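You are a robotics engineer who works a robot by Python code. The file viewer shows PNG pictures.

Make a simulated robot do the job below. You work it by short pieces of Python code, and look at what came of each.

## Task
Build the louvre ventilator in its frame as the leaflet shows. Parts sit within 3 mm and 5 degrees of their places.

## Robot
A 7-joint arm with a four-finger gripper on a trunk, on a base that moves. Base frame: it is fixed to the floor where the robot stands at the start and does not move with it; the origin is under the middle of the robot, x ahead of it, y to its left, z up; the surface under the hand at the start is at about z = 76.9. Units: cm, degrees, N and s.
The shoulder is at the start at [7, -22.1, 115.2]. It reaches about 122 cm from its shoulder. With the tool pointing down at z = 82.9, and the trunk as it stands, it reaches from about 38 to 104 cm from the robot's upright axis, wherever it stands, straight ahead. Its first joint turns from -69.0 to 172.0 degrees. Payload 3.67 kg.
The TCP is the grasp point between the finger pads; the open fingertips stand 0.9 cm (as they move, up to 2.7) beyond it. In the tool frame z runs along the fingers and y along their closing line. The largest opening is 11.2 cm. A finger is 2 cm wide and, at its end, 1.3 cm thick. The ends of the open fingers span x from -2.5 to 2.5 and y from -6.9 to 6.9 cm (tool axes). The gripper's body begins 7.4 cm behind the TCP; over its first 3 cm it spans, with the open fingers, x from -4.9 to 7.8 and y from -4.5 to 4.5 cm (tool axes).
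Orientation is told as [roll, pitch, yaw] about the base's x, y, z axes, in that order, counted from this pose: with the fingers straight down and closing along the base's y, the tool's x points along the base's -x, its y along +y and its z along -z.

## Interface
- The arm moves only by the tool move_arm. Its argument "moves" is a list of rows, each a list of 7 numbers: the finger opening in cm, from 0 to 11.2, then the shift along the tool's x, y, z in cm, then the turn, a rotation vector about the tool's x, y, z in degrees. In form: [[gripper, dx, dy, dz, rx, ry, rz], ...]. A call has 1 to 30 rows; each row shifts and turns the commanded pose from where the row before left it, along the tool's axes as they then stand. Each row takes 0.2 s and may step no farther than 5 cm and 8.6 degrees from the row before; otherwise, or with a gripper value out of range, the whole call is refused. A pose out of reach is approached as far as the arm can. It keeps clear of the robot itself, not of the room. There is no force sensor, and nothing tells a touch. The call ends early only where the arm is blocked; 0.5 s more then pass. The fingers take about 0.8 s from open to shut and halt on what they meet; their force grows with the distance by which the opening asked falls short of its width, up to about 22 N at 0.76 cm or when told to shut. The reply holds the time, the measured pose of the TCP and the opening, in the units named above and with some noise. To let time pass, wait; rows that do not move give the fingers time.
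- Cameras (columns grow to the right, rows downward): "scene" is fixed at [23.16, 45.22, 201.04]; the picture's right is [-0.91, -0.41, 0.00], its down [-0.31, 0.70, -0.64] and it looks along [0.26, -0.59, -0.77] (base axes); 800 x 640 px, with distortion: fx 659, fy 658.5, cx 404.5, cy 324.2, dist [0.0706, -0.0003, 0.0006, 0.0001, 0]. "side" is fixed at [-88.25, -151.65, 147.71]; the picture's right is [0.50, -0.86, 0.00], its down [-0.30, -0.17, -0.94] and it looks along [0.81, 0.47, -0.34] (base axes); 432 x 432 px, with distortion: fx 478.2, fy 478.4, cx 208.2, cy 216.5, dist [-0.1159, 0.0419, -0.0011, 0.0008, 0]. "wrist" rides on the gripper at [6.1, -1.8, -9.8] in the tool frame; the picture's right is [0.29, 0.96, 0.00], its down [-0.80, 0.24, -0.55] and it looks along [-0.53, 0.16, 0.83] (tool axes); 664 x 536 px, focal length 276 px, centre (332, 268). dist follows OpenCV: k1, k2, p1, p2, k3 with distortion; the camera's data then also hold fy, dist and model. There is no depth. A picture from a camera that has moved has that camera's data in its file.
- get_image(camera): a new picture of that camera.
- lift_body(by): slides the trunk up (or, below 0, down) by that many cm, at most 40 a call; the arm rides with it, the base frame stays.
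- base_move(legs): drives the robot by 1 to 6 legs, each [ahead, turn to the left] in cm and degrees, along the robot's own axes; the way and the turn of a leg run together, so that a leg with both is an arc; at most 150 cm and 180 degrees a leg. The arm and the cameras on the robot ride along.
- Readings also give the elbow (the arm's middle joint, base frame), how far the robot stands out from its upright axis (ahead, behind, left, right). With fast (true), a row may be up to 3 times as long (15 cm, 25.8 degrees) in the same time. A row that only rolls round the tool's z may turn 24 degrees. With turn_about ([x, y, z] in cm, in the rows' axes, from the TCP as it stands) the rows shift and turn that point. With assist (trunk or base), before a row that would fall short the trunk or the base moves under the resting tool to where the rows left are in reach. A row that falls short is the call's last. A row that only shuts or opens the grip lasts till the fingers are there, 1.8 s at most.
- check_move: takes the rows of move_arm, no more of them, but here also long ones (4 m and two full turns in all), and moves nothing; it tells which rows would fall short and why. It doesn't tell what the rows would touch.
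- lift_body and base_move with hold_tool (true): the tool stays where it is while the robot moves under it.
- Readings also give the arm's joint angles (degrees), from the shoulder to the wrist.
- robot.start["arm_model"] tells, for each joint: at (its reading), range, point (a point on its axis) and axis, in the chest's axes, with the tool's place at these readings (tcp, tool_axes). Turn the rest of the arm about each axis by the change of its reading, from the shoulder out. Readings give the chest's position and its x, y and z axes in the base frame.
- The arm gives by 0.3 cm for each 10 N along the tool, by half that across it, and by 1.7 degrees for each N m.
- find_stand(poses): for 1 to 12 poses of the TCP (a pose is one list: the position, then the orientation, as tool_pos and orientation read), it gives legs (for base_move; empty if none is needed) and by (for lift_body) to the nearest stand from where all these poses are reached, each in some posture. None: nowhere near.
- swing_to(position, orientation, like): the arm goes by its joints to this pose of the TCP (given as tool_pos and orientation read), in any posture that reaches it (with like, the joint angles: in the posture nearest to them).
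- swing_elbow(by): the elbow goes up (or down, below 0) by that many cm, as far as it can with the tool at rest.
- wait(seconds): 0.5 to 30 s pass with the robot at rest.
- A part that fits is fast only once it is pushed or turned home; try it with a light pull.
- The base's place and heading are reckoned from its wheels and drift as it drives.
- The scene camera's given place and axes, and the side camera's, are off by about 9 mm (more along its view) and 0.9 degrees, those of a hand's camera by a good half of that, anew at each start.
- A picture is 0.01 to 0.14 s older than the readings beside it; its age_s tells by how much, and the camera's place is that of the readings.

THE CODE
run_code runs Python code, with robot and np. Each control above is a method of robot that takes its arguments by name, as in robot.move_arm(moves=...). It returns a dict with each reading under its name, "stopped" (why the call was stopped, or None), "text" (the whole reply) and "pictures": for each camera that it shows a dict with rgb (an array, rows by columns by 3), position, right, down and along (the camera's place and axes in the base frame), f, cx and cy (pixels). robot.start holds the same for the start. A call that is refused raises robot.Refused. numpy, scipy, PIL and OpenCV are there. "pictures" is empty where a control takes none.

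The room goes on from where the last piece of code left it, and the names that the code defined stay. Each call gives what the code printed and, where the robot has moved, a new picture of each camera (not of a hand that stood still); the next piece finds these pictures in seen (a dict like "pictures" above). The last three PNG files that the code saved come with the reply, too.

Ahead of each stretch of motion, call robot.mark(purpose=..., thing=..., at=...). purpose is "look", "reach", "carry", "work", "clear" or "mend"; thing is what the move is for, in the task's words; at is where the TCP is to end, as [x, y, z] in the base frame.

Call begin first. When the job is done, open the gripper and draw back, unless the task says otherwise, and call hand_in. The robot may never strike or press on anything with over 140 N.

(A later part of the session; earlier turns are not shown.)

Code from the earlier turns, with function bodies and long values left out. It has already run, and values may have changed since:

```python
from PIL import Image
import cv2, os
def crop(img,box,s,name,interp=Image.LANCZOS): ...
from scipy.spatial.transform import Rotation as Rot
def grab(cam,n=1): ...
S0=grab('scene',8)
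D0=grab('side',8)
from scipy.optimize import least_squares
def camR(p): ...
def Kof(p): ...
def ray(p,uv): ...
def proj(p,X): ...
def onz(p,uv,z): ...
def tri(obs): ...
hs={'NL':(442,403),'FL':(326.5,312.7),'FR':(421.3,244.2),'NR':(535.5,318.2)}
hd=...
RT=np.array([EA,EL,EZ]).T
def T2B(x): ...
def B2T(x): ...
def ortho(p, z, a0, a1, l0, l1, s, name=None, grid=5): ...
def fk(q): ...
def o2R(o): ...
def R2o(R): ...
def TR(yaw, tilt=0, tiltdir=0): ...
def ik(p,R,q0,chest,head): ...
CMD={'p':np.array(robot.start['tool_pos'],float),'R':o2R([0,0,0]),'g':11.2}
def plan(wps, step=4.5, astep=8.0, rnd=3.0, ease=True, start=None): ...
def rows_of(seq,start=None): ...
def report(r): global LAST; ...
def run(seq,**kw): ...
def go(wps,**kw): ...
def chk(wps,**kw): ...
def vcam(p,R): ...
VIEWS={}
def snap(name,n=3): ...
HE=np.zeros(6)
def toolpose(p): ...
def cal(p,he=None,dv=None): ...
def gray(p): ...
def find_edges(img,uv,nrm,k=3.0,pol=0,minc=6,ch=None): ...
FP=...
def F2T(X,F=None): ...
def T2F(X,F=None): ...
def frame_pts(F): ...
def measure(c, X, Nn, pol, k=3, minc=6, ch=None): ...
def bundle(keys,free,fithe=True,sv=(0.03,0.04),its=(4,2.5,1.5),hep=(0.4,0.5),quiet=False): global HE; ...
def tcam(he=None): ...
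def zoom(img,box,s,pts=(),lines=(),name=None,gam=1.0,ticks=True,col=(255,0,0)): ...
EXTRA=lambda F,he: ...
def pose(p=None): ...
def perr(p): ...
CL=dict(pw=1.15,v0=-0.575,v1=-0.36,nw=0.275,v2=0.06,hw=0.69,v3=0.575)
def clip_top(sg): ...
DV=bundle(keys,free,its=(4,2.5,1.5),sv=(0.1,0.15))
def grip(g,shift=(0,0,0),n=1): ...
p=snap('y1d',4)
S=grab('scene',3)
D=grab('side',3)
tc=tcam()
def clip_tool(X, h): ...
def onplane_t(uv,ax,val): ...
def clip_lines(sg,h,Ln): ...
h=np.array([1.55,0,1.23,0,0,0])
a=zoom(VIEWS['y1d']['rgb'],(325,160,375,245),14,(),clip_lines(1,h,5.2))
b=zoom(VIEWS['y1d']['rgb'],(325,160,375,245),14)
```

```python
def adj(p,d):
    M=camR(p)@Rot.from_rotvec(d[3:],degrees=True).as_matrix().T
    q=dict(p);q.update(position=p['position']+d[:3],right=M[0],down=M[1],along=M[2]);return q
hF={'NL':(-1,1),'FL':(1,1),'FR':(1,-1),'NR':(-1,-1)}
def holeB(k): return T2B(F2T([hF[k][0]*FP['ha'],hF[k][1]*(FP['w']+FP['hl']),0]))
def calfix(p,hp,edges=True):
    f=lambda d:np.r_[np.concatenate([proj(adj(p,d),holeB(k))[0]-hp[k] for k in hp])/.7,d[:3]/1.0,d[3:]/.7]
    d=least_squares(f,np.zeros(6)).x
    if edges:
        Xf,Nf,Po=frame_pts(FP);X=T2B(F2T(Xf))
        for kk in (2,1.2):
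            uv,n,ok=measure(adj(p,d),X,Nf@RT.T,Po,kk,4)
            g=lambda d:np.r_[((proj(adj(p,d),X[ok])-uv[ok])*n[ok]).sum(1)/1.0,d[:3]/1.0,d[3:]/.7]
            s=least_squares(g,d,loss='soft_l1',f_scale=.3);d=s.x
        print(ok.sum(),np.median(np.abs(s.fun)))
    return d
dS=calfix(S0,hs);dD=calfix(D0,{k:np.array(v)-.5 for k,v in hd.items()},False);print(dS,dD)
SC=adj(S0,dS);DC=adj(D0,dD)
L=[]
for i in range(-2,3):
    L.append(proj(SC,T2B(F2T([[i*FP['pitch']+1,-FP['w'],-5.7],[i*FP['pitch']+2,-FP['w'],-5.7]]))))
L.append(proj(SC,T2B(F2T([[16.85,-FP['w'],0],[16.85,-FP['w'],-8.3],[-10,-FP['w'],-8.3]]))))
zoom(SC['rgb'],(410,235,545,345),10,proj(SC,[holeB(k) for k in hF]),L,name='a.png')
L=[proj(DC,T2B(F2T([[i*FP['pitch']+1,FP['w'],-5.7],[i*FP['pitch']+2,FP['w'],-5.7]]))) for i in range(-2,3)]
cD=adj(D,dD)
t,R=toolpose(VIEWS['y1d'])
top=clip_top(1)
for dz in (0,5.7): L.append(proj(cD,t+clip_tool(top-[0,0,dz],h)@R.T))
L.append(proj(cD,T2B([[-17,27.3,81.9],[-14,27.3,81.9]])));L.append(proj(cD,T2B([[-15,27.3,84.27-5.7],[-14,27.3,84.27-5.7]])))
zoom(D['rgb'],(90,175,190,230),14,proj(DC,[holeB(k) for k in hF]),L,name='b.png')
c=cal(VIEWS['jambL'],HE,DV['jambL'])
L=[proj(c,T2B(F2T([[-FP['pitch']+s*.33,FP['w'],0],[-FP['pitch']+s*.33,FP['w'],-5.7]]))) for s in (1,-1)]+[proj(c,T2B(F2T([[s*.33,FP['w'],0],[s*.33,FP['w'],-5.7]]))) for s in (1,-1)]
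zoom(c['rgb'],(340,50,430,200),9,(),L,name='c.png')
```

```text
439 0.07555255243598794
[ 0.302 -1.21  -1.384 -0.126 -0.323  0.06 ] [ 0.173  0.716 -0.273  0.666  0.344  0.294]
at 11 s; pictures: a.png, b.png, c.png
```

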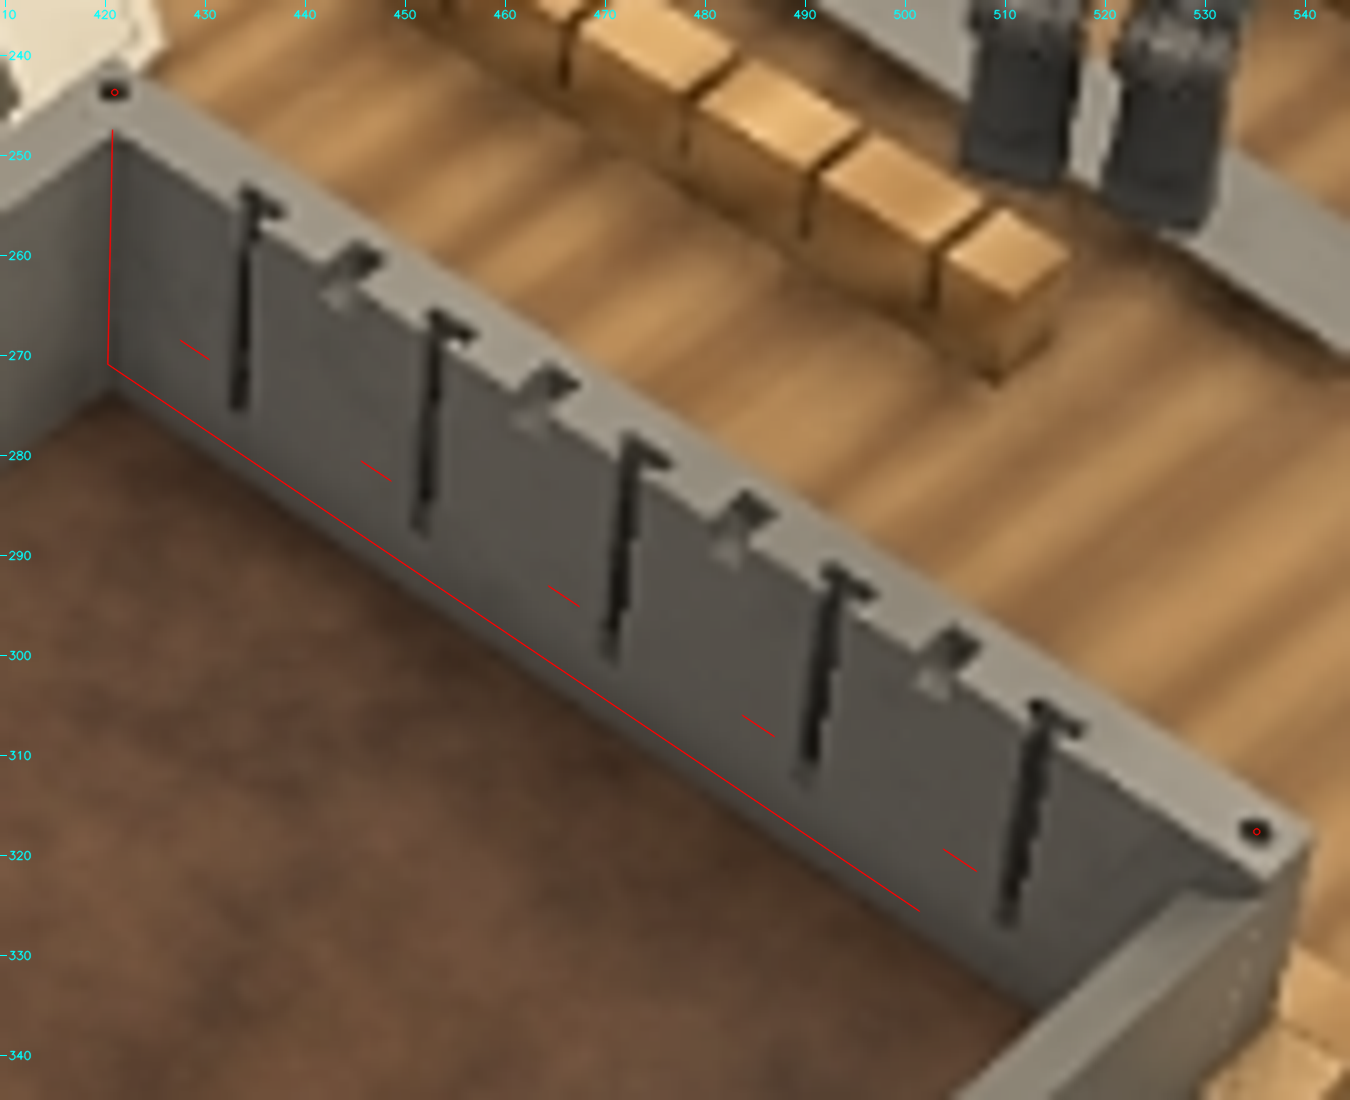

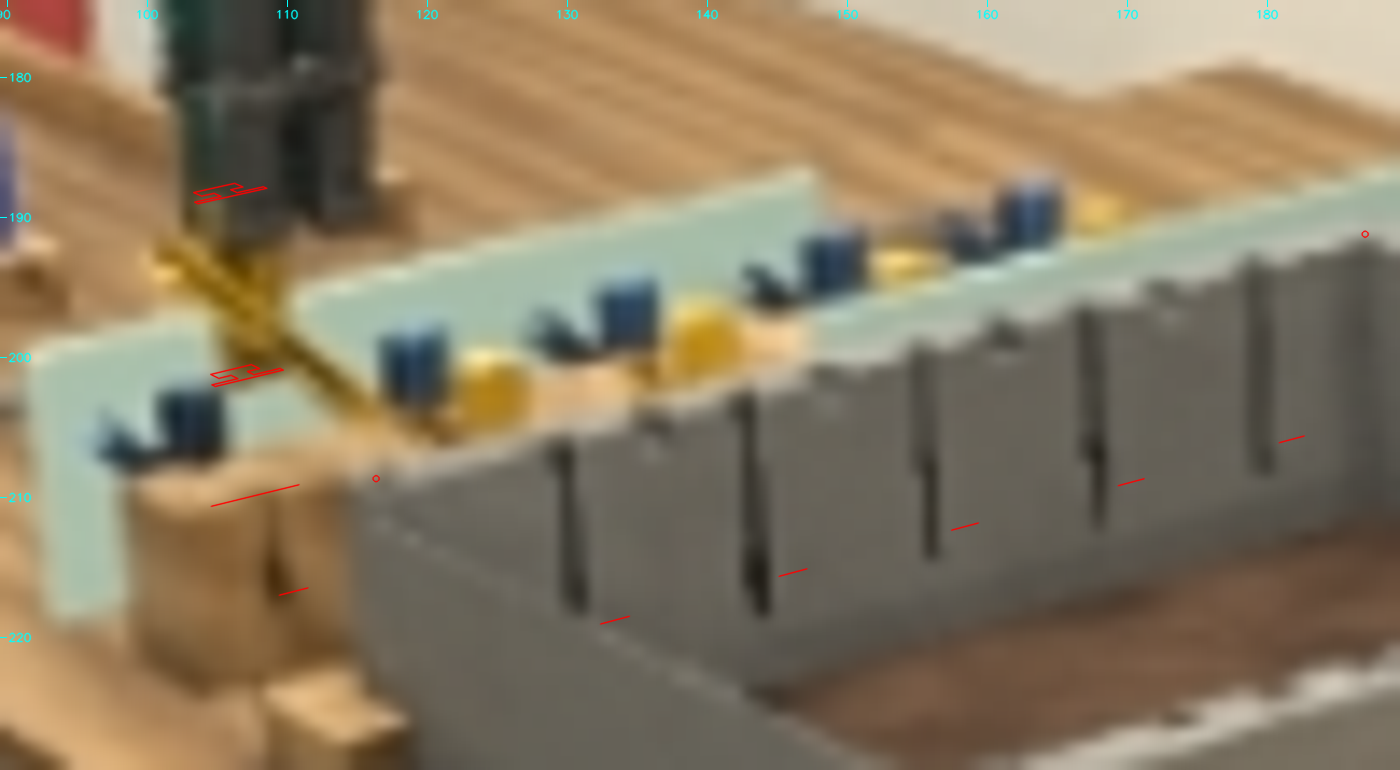

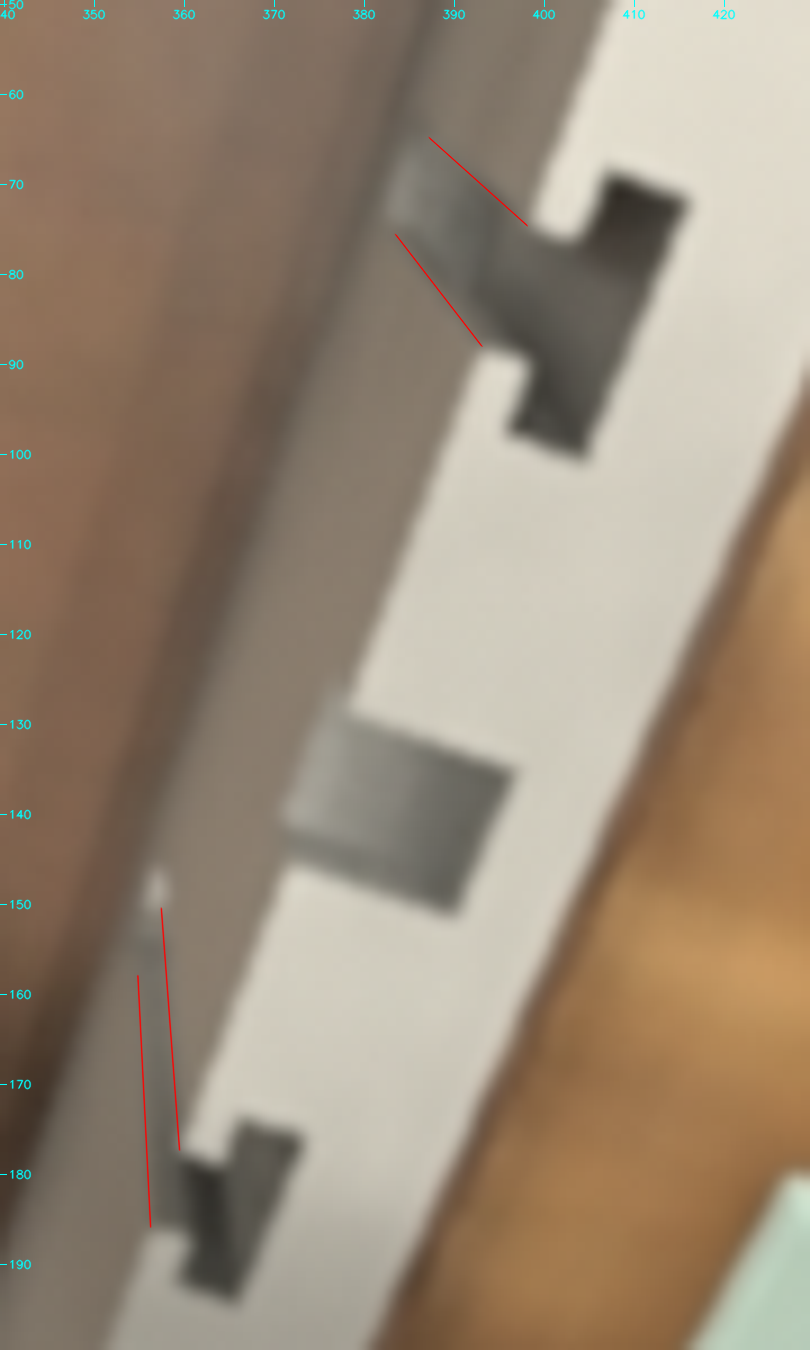

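```python
def F2B(x): return T2B(F2T(x))
def B2F(x): return T2F(B2T(x))
YAW=FP['yaw']
a1=-2*FP['pitch']+1.57
r=go([(T2B([-13.3,26,95.4]),TR(YAW),0.2,2),(F2B([a1,14.7,9.6]),TR(YAW),0.2,0.8),(F2B([a1,14.85,7.7]),TR(YAW),0.2)],step=3.5)
p=snap('y1e',4);print(perr(p))
zoom(p['rgb'],(280,40,420,250),7,name='a.png')
```

```text
t 12.6 T [-10.697  14.71   93.79 ] err [-0.137  0.21   0.161] rot [-0.199 -0.201  0.153] g 1.14 q [151, -4, -13, 132, 25, -22, -14] chest 115.26 
(array([-0.081,  0.187,  0.037]), array([-0.045, -0.175,  0.095]))
at 13 s; pictures: scene, wrist, side, a.png
```

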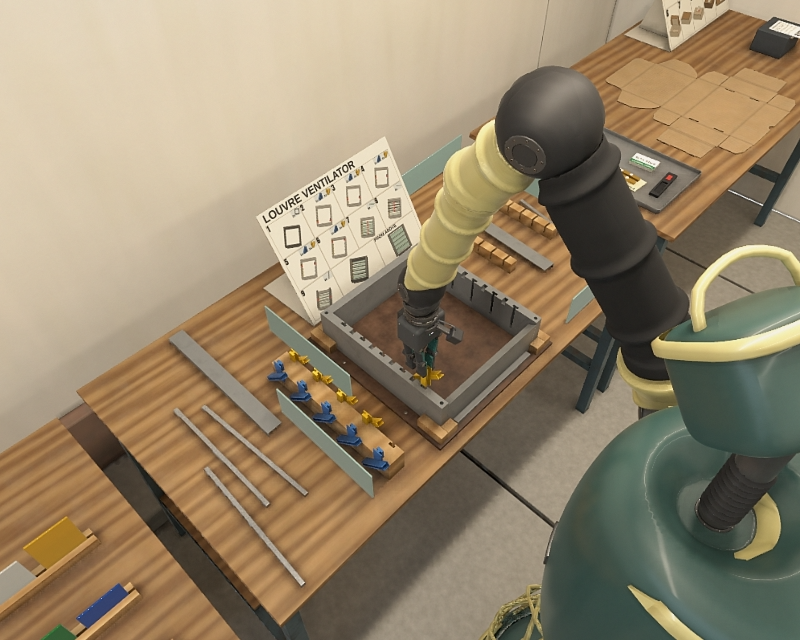

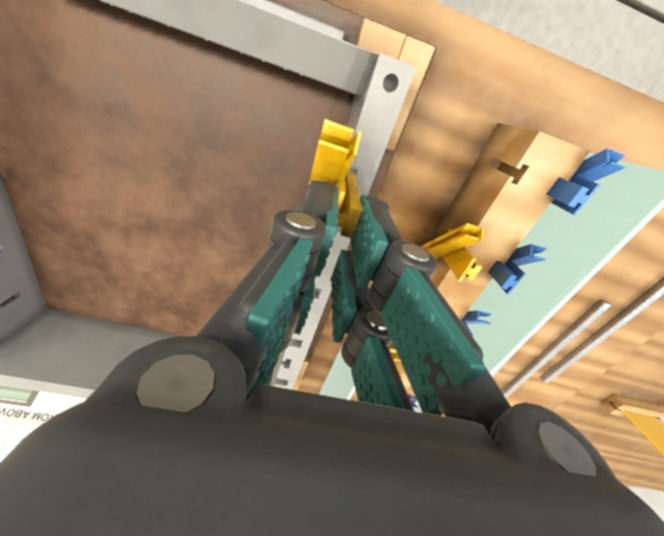

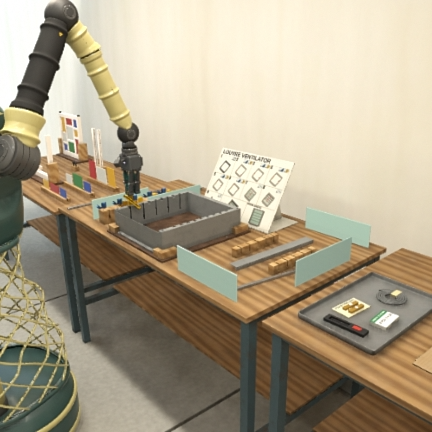

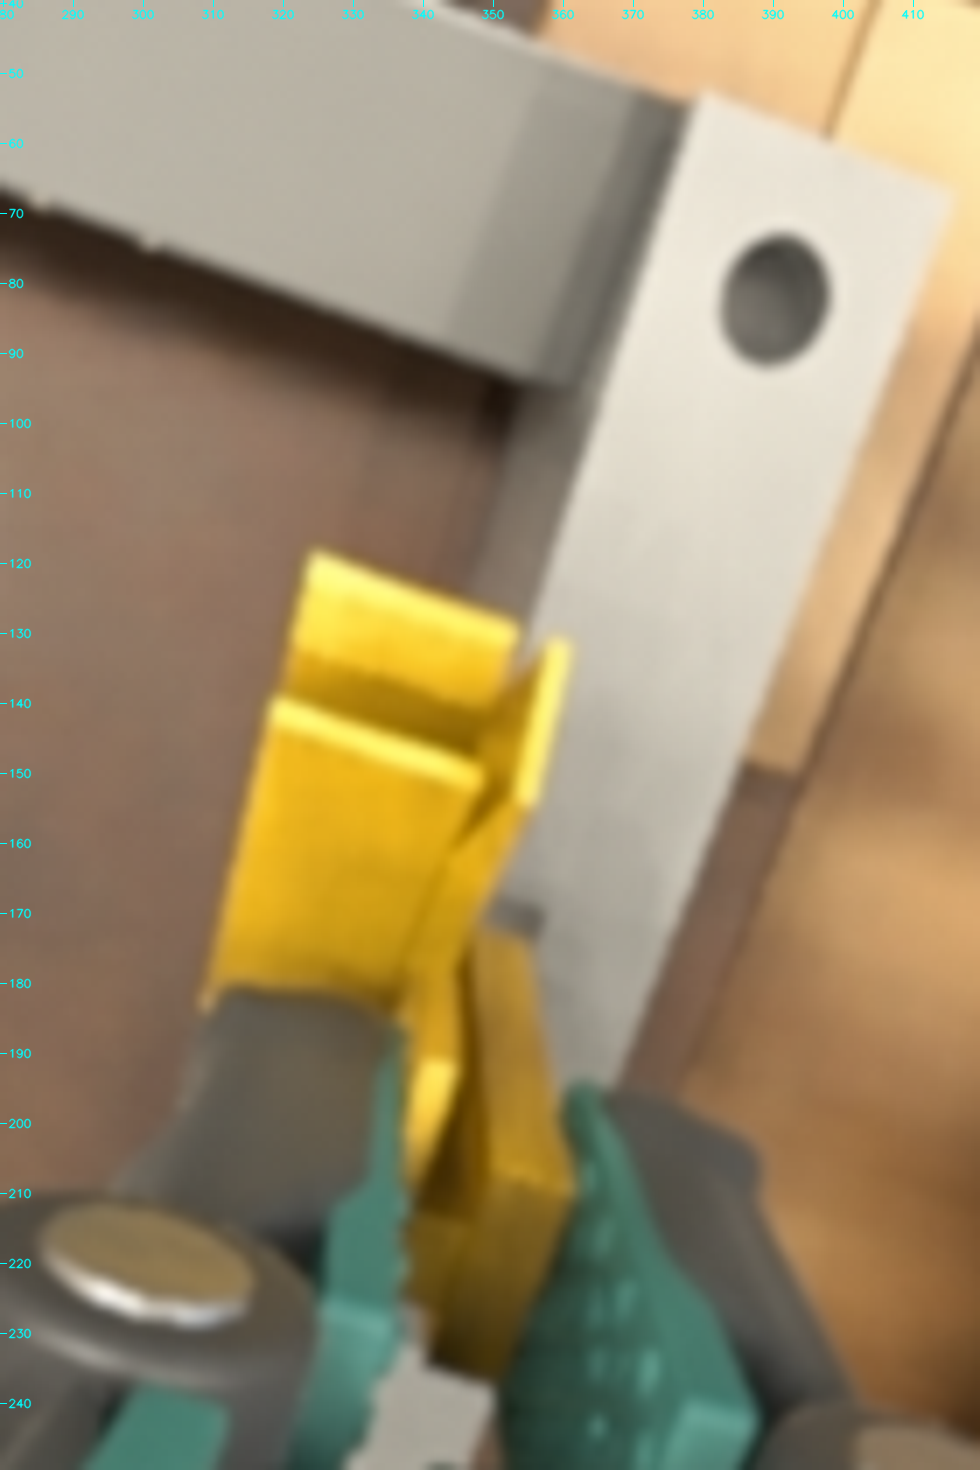

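```python
def mkmask(polys):
    m=np.zeros((536,664),np.uint8)
    for P_ in polys: cv2.fillPoly(m,[np.array(P_,np.int32)],1)
    return cv2.dilate(m,np.ones((7,7),np.uint8))>0
BODY=[(0,470),(60,415),(125,352),(165,335),(215,340),(245,385),(490,418),(510,402),(560,408),(610,460),(664,505),(664,536),(0,536)]
LF_=[(190,338),(270,232),(272,215),(298,208),(312,181),(338,186),(336,240),(315,290),(312,310),(285,345),(270,388),(240,400)]
RF_=[(360,194),(388,203),(403,240),(430,248),(437,270),(485,345),(487,372),(522,402),(490,425),(350,400),(355,365),(341,350),(331,338),(331,275),(340,248),(352,250),(350,236)]
CY_=[(308,185),(323,118),(362,130),(349,171),(355,174),(362,210),(350,238),(336,235)]
MY=mkmask([BODY,LF_,RF_,CY_])
def locate(p,mask,sv=(0.07,0.12),its=(4,2,1.3),show=None,sel_fn=None,quiet=False):
    Xf,Nf,Po=frame_pts(FP);X=F2B(Xf);Nb=Nf@RT.T
    # prior: mean of the three pose sources
    t,R=toolpose(p)
    d0=np.r_[((p['tool_pos']-t)+(p['cmd']['p']-t)*.5)@RT/2.5,(Rot.from_matrix(o2R(p['ori'])@R.T).as_rotvec(degrees=True)+.3*Rot.from_matrix(p['cmd']['R']@R.T).as_rotvec(degrees=True))@RT/2.3]
    dv=d0.copy()
    for kk in its:
        c=cal(p,HE,dv);u=proj(c,X);dep=(X-c['position'])@c['along']
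        vis=(dep>1)&(u[:,0]>4)&(u[:,0]<659)&(u[:,1]>4)&(u[:,1]<531)
        vis[vis]=~mask[u[vis,1].round().astype(int),u[vis,0].round().astype(int)]
        if sel_fn: vis&=sel_fn(Xf)
        sel=np.where(vis)[0];uv,n,ok=measure(c,X[sel],Nb[sel],Po[sel],kk);sel,uv,n=sel[ok],uv[ok],n[ok]
        def f(d):
            e=((proj(cal(p,HE,d),X[sel])-uv)*n).sum(1)
            return np.r_[np.sign(e)*np.sqrt(np.log1p((e/.3)**2))*.8,(d[:3]-d0[:3])/sv[0],(d[3:]-d0[3:])/sv[1]]
        s=least_squares(f,dv,x_scale=.1);dv=s.x
    e=((proj(cal(p,HE,dv),X[sel])-uv)*n).sum(1)
    t=t+RT@dv[:3];R=Rot.from_rotvec(RT@dv[3:],degrees=True).as_matrix()@R
    p['dv']=dv;p['true']=(t,R)
    if not quiet: print('locate n',len(sel),'med',np.round(np.median(np.abs(e)),2),'dv',dv,'true-cmd',(t-p['cmd']['p'])@RT,Rot.from_matrix(R@p['cmd']['R'].T).as_rotvec(degrees=True)@RT)
    p['used']=uv
    return t,R
def slot_outline(i,sg):
    a=i*FP['pitch'];w=FP['w'];h=FP['hw']/2;n=FP['nw']/2;y0=w+FP['lip'];y1=y0+FP['hd']
    return np.array([(a+x,sg*y,0) for x,y in [(-1.5,w),(-n,w),(-n,y0),(-h,y0),(-h,y1),(h,y1),(h,y0),(n,y0),(n,w),(1.5,w)]])
p=VIEWS['y1e'];t,R=locate(p,MY)
c=cal(p,HE,p['dv'])
for z in (6.6,6.9,7.1):
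    ft=onplane_t([(354.9,173.7),(347,171.5)],2,z);print(z,B2F(t+ft@R.T))
print(slot_outline(-2,1)[[4,3]])
zoom(p['rgb'],(325,140,385,215),16,(),[proj(c,F2B(slot_outline(-2,1)))],name='a.png')
zoom(p['rgb'],(250,20,450,400),3.5,p['used'],name='b.png')
zoom(p['rgb'],(470,110,630,300),7,name='c.png')
```

```text
locate n 84 med 0.19 dv [ 0.088 -0.021  0.013 -0.061  0.001  0.054] true-cmd [0.007 0.167 0.051] [-0.106 -0.174  0.149]
6.6 [[-13.093  15.572   1.143]
 [-13.076  15.098   1.143]]
6.9 [[-13.026  15.617   0.843]
 [-13.009  15.134   0.844]]
7.1 [[-12.981  15.647   0.643]
 [-12.964  15.158   0.644]]
[[-13.073  15.799   0.   ]
 [-13.073  15.226   0.   ]]
at 13 s; pictures: a.png, b.png, c.png
```

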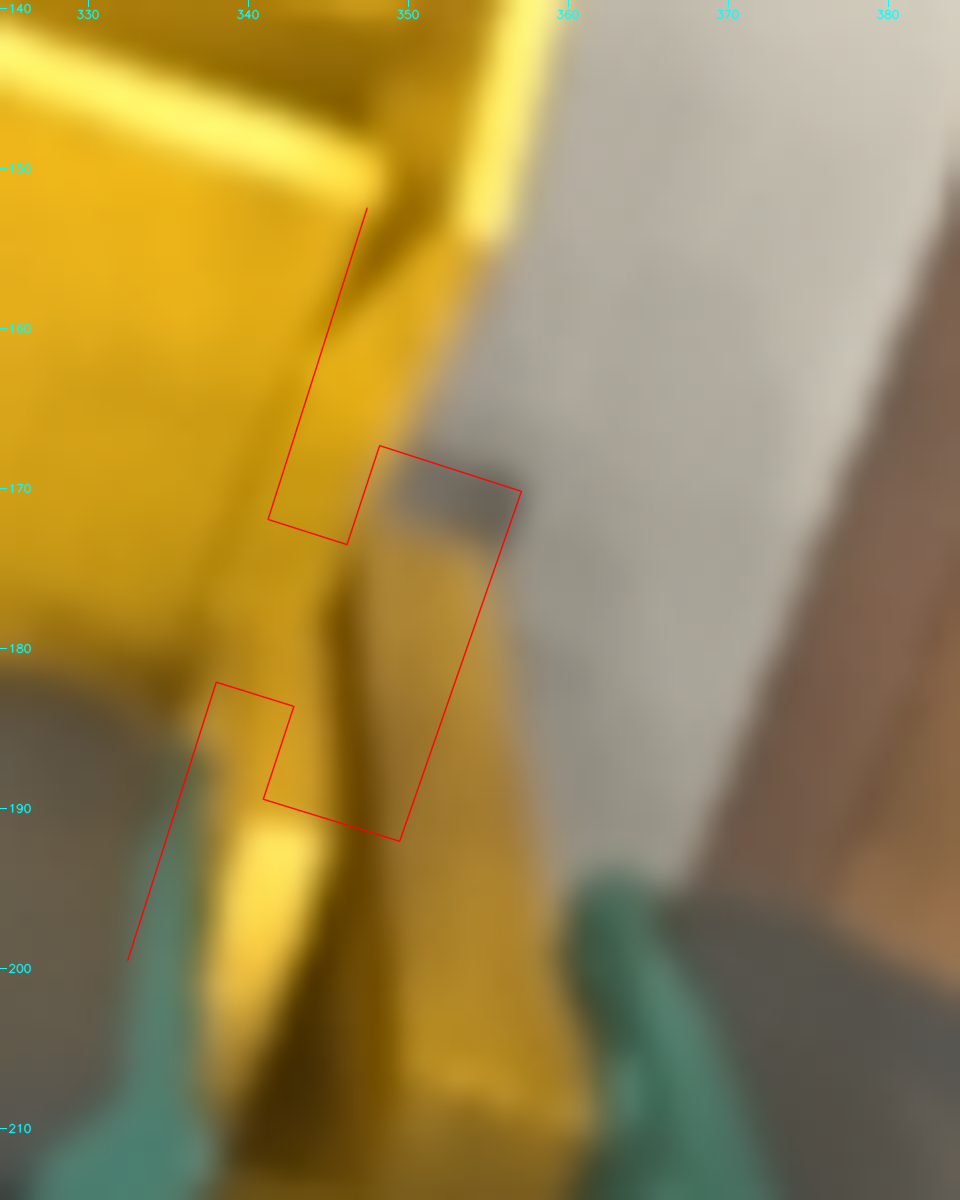

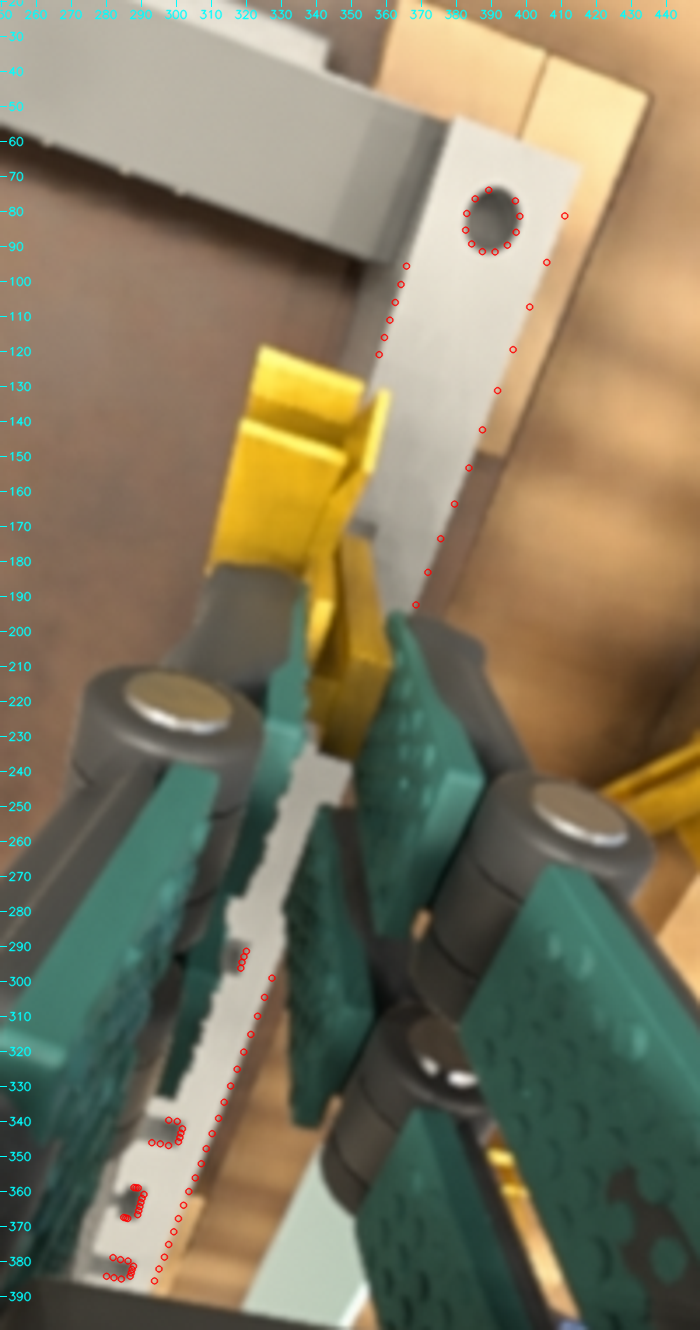

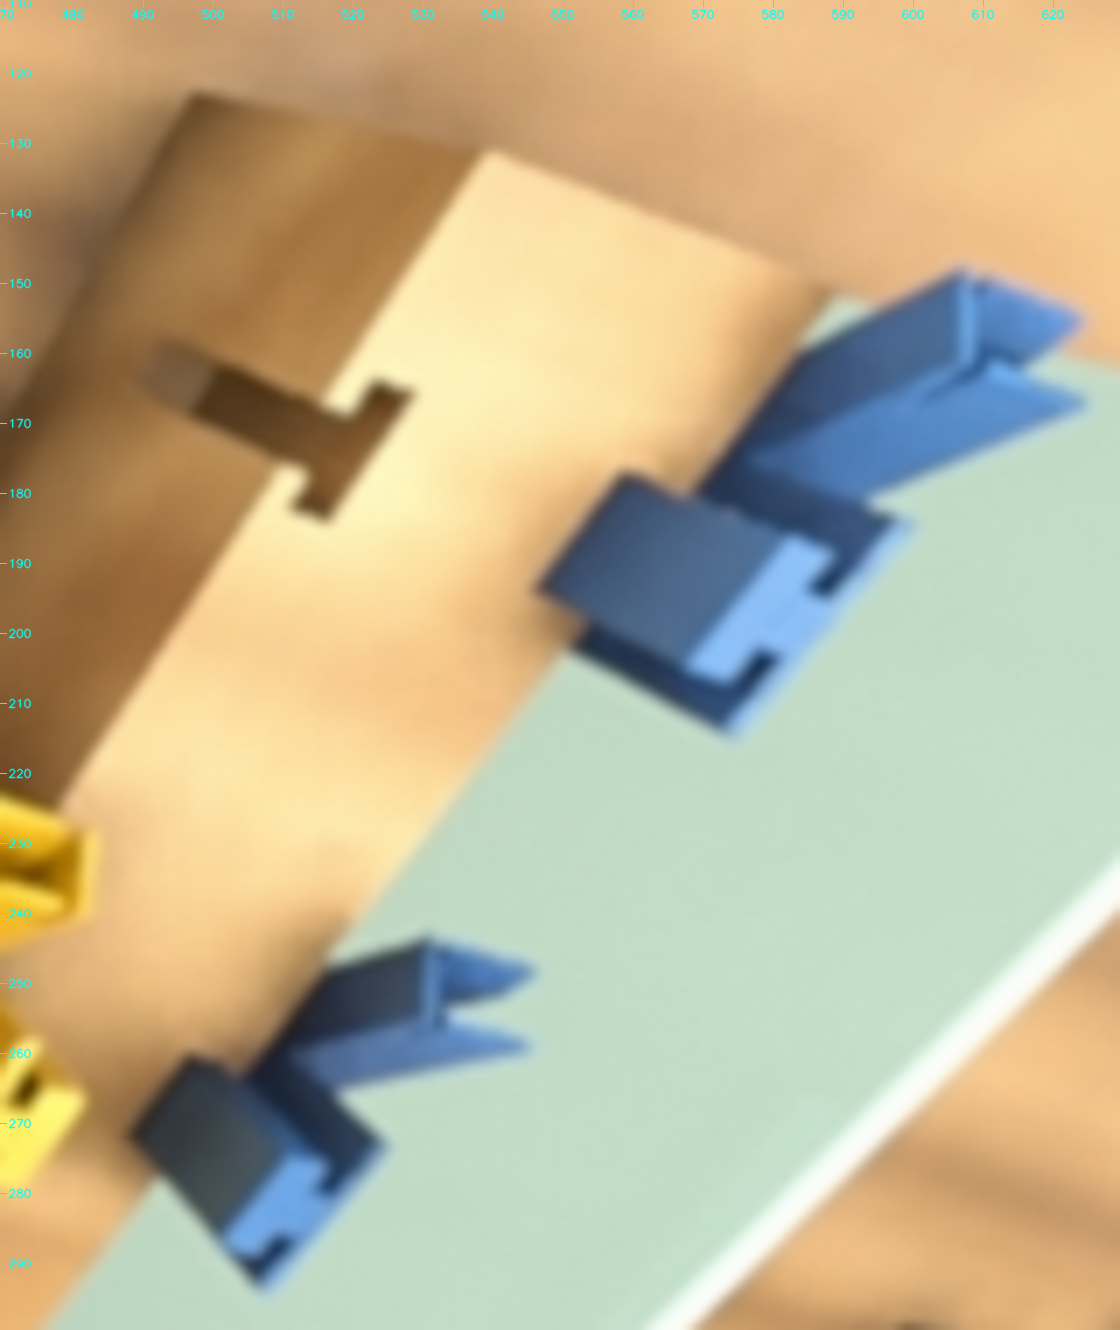

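```python
def vert(c,top,bot,z):
    X=onz(c,top,z)[0];d=ray(c,bot)[0];o=c['position'];s=((X-o)[:2]@d[:2])/(d[:2]@d[:2]);return B2T(X),o[2]+s*d[2]
print(vert(c,(516,166),(492.5,157.5),81.9),vert(c,(509.5,176),(488,164.5),81.9),vert(c,(539.5,131),(497,122.5),81.9))
def nudge(d,g=None,R=None,**kw):
    return go([(CMD['p']+RT@np.array(d,float),CMD['R'] if R is None else R,CMD['g'] if g is None else g)],**kw)
p0=CMD['p'].copy()
seq=[(p0+RT@np.array(d),CMD['R'],0.2) for d in [(0,.13,-.25),(0,.135,-.5),(0,.135,-.8),(0,.135,-1.1),(0,.135,-1.4)]]
r=run(seq)
p=snap('y1f',3);t,R=locate(p,MY);c=cal(p,HE,p['dv'])
print(B2F(t+onplane_t([(354.9,173.7),(347,171.5)],2,6.9)@R.T))
a=zoom(p['rgb'],(305,110,385,245),9,(),[proj(c,F2B(slot_outline(-2,1)))]);b=zoom(VIEWS['y1e']['rgb'],(305,110,385,245),9)
Image.fromarray(np.hstack([a,b])).save('a.png')
```

```text
(array([-15.823,  27.235,  81.9  ]), np.float64(78.41931688100843)) (array([-15.057,  27.239,  81.9  ]), np.float64(78.35332532609657)) (array([-18.301,  27.273,  81.9  ]), np.float64(75.95507697258952))
t 13.9 T [-10.675  14.739  92.24 ] err [-0.116  0.105  0.011] rot [0.3   0.101 0.053] g 1.14 q [150, -2, -13, 132, 25, -21, -14] chest 115.26 
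locate n 71 med 0.19 dv [-0.018 -0.08  -0.025 -0.018  0.066 -0.04 ] true-cmd [-0.042  0.095  0.098] [0.237 0.031 0.055]
[[-13.099  15.725  -0.499]
 [-13.082  15.242  -0.501]]
at 14 s; pictures: scene, wrist, side, a.png
```

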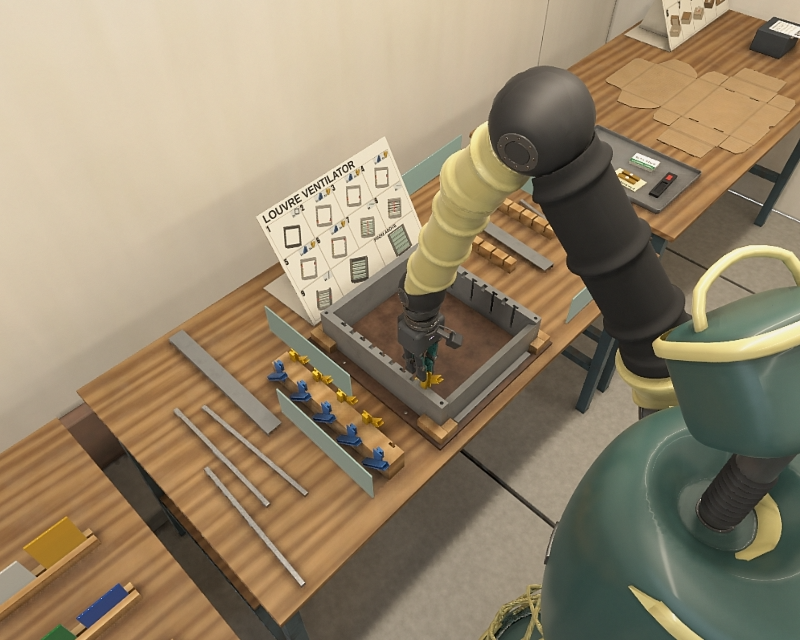

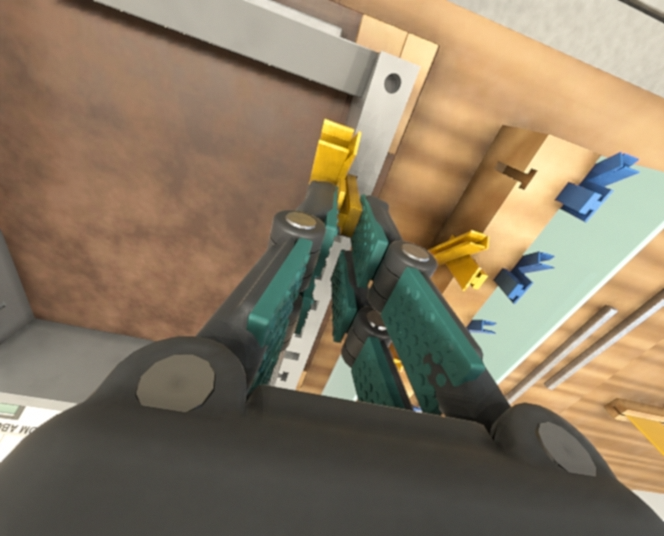

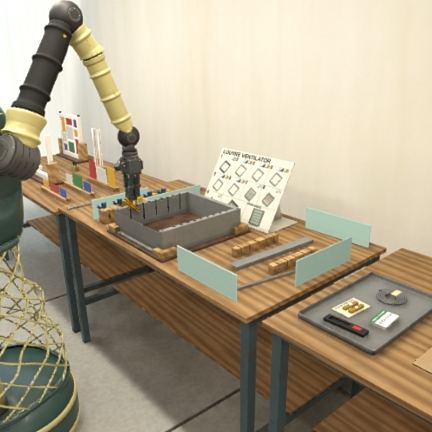

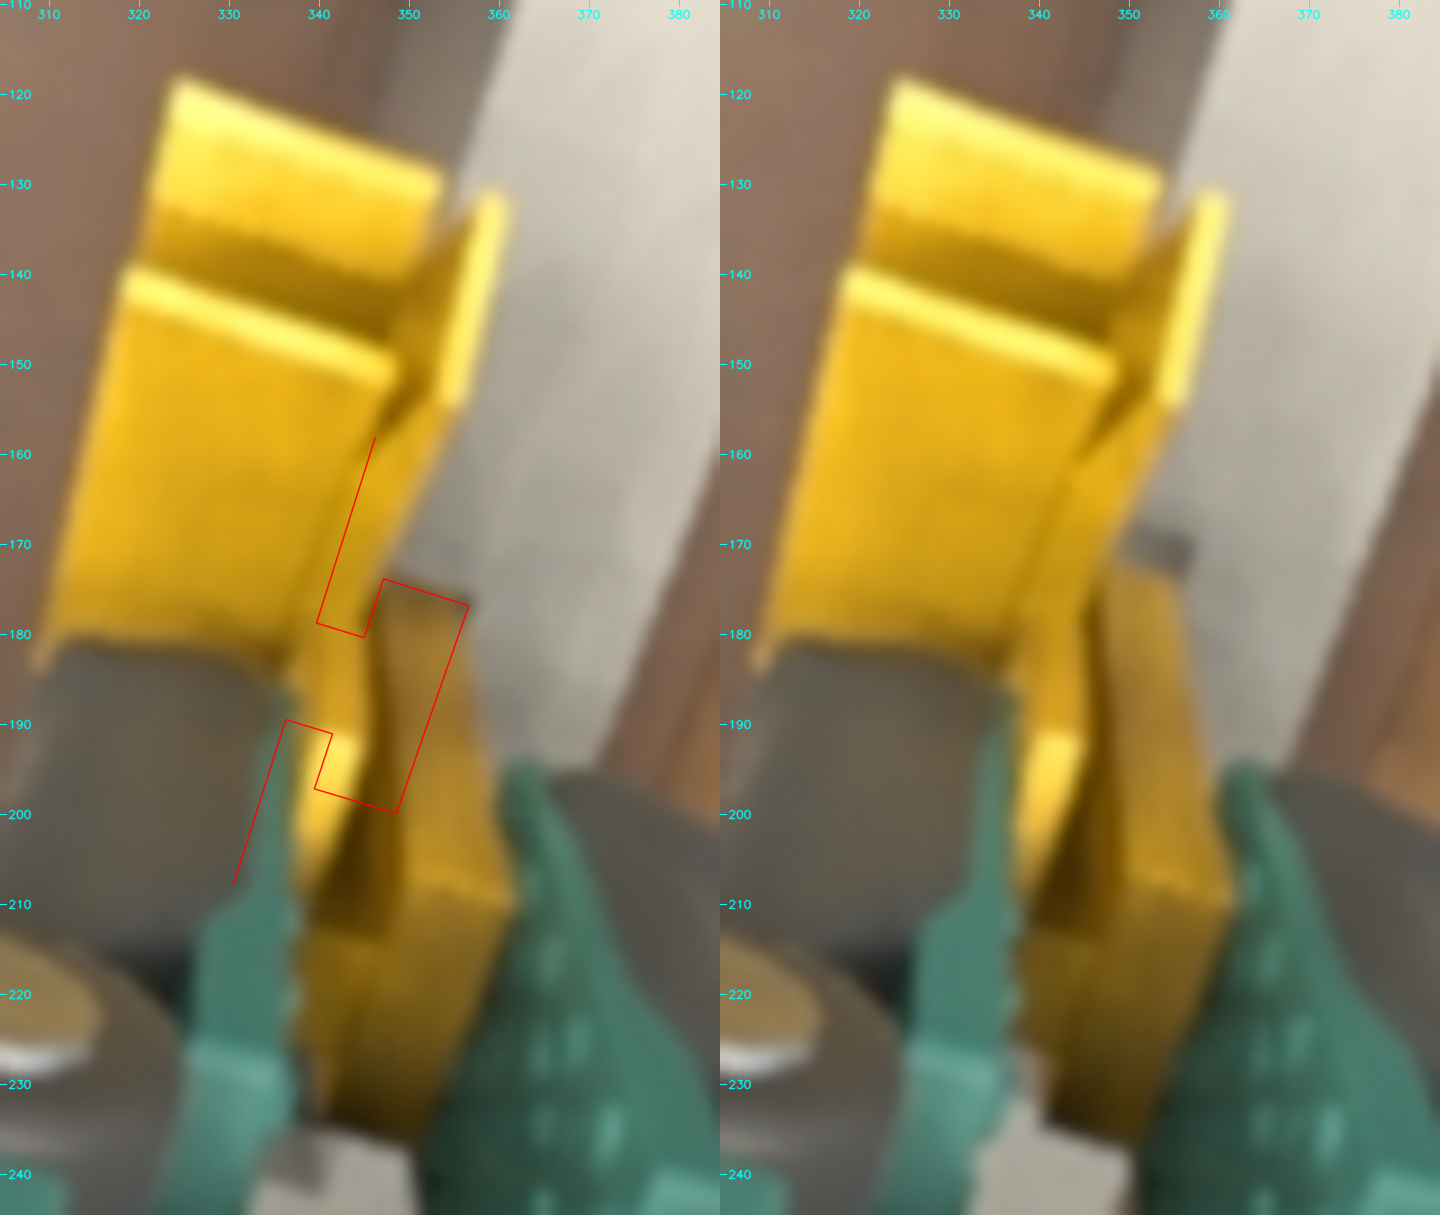

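```python
r=nudge((0,0.02,-3.3),step=1.2)
p=snap('y1g',2);t,R=locate(p,MY);print(B2F(t))
a=zoom(p['rgb'],(305,110,385,245),9)
robot.mark(purpose='clear',thing='yellow clip',at=CMD['p'].tolist())
r=grip(2.5,n=2)
p=snap('y1h',3)
b=zoom(p['rgb'],(305,110,385,245),9)
Image.fromarray(np.hstack([a,b])).save('a.png')
```

```text
t 15.1 T [-10.493  14.88   88.88 ] err [ 0.067  0.226 -0.049] rot [ 0.001 -0.3   -0.047] g 1.14 q [146, -1, -12, 132, 26, -16, -14] chest 115.26 
locate n 70 med 0.13 dv [ 0.066  0.107 -0.032  0.046  0.016  0.03 ] true-cmd [-0.04   0.174  0.035] [-0.004 -0.156 -0.035]
[-10.832  15.179   3.035]
t 15.8 T [-10.617  14.782  88.83 ] err [-0.057  0.127 -0.099] rot [ 0.101 -0.3   -0.047] g 2.52 q [146, 0, -12, 132, 26, -16, -14] chest 115.26
at 16 s; pictures: scene, wrist, side, a.png
```

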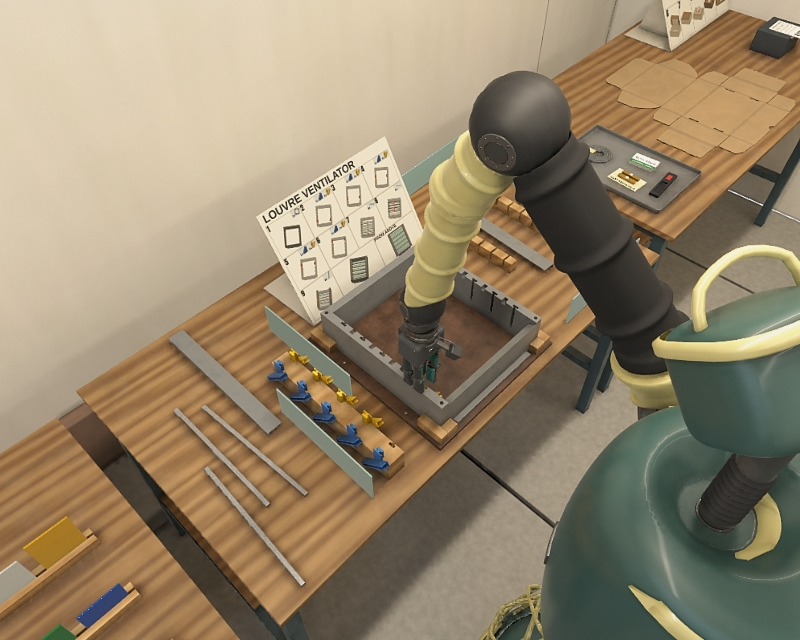

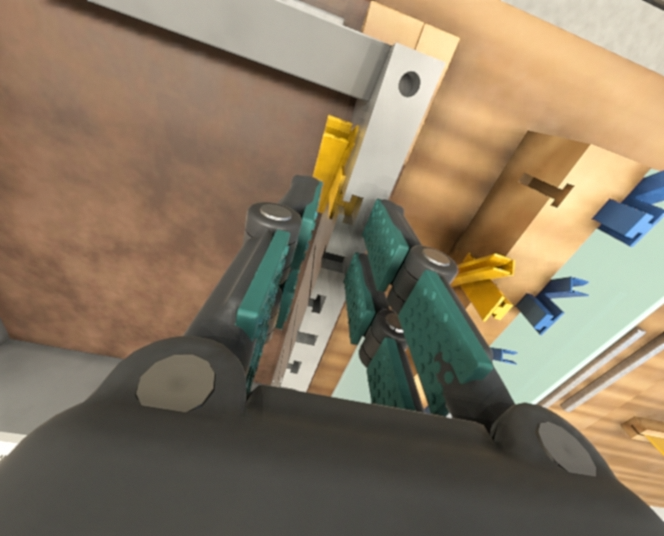

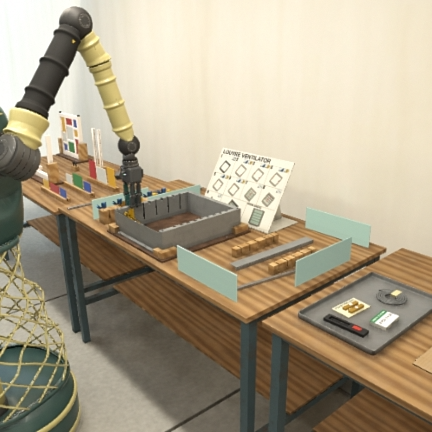

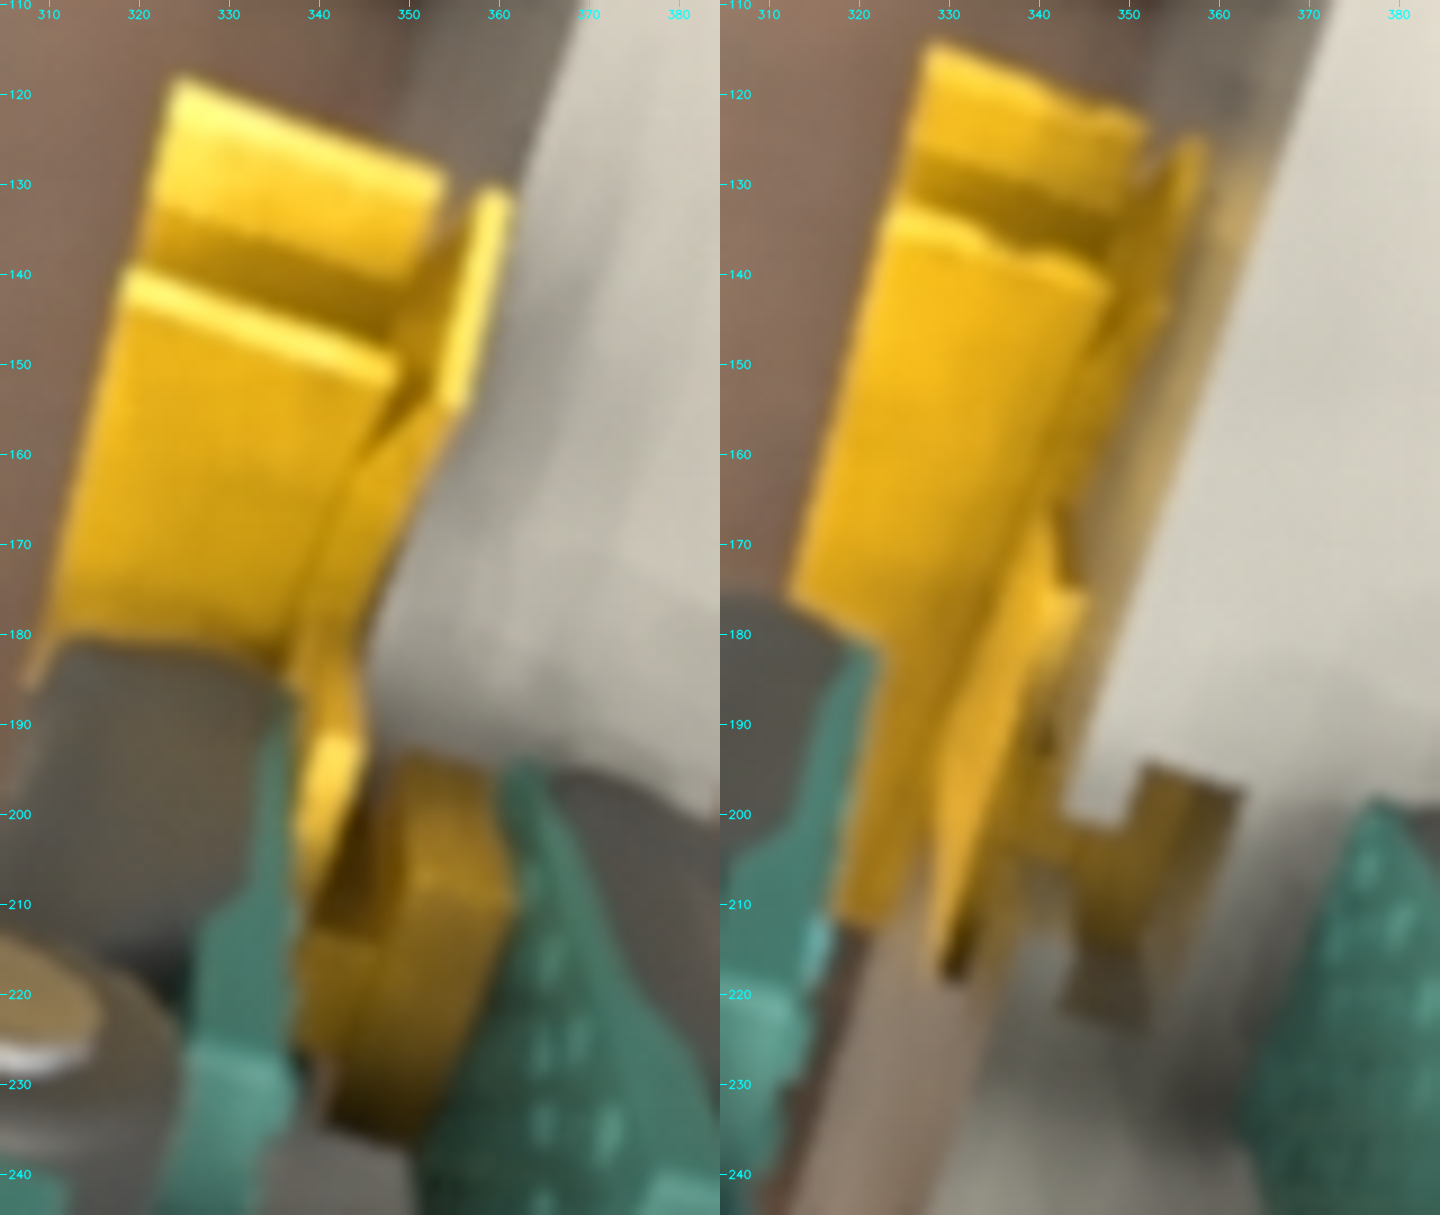

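```python
LF2=[(180,338),(245,225),(247,203),(278,197),(295,174),(323,180),(315,225),(300,275),(283,327),(270,330),(250,392),(235,400)]
RF2=[(375,197),(403,207),(420,243),(452,255),(460,280),(495,350),(495,375),(525,402),(490,425),(365,402),(368,365),(355,350),(345,338),(343,280),(353,250),(362,250),(361,235)]
MO=mkmask([BODY,LF2,RF2])
p=VIEWS['y1h'];t,R=locate(p,MO,sel_fn=lambda X:np.abs(X[:,0]+12.4)>1.2);c=cal(p,HE,p['dv'])
CL.update(pw=1.16,hw=0.69,v2=0.07)
SV=FP['w']+FP['lip']+FP['hd']/2-(CL['v2']+CL['v3'])/2;print(SV)
ims=[]
for dz in (0.8,1.1,1.4):
    ims.append(zoom(p['rgb'],(320,160,370,230),10,(),[proj(c,F2B(clip_top(1)+[-2*FP['pitch'],SV,-dz]))],gam=.8))
Image.fromarray(np.hstack(ims)).save('a.png')
ims=[ortho(cal(VIEWS[k],HE,VIEWS[k]['dv']),84.27,-20,4,26,34,50,grid=1) for k in ('y1e','y1h')]+[ortho(cal(VIEWS['y1a'],HE,DV['y1a']),84.27,-20,4,26,34,50,grid=1)]
Image.fromarray(np.hstack(ims)).save('b.png')
```

```text
locate n 83 med 0.11 dv [-0.044  0.094  0.014  0.012 -0.043  0.045] true-cmd [-0.102  0.029 -0.021] [ 0.087 -0.162  0.033]
15.190317911140095
at 16 s; pictures: a.png, b.png
```

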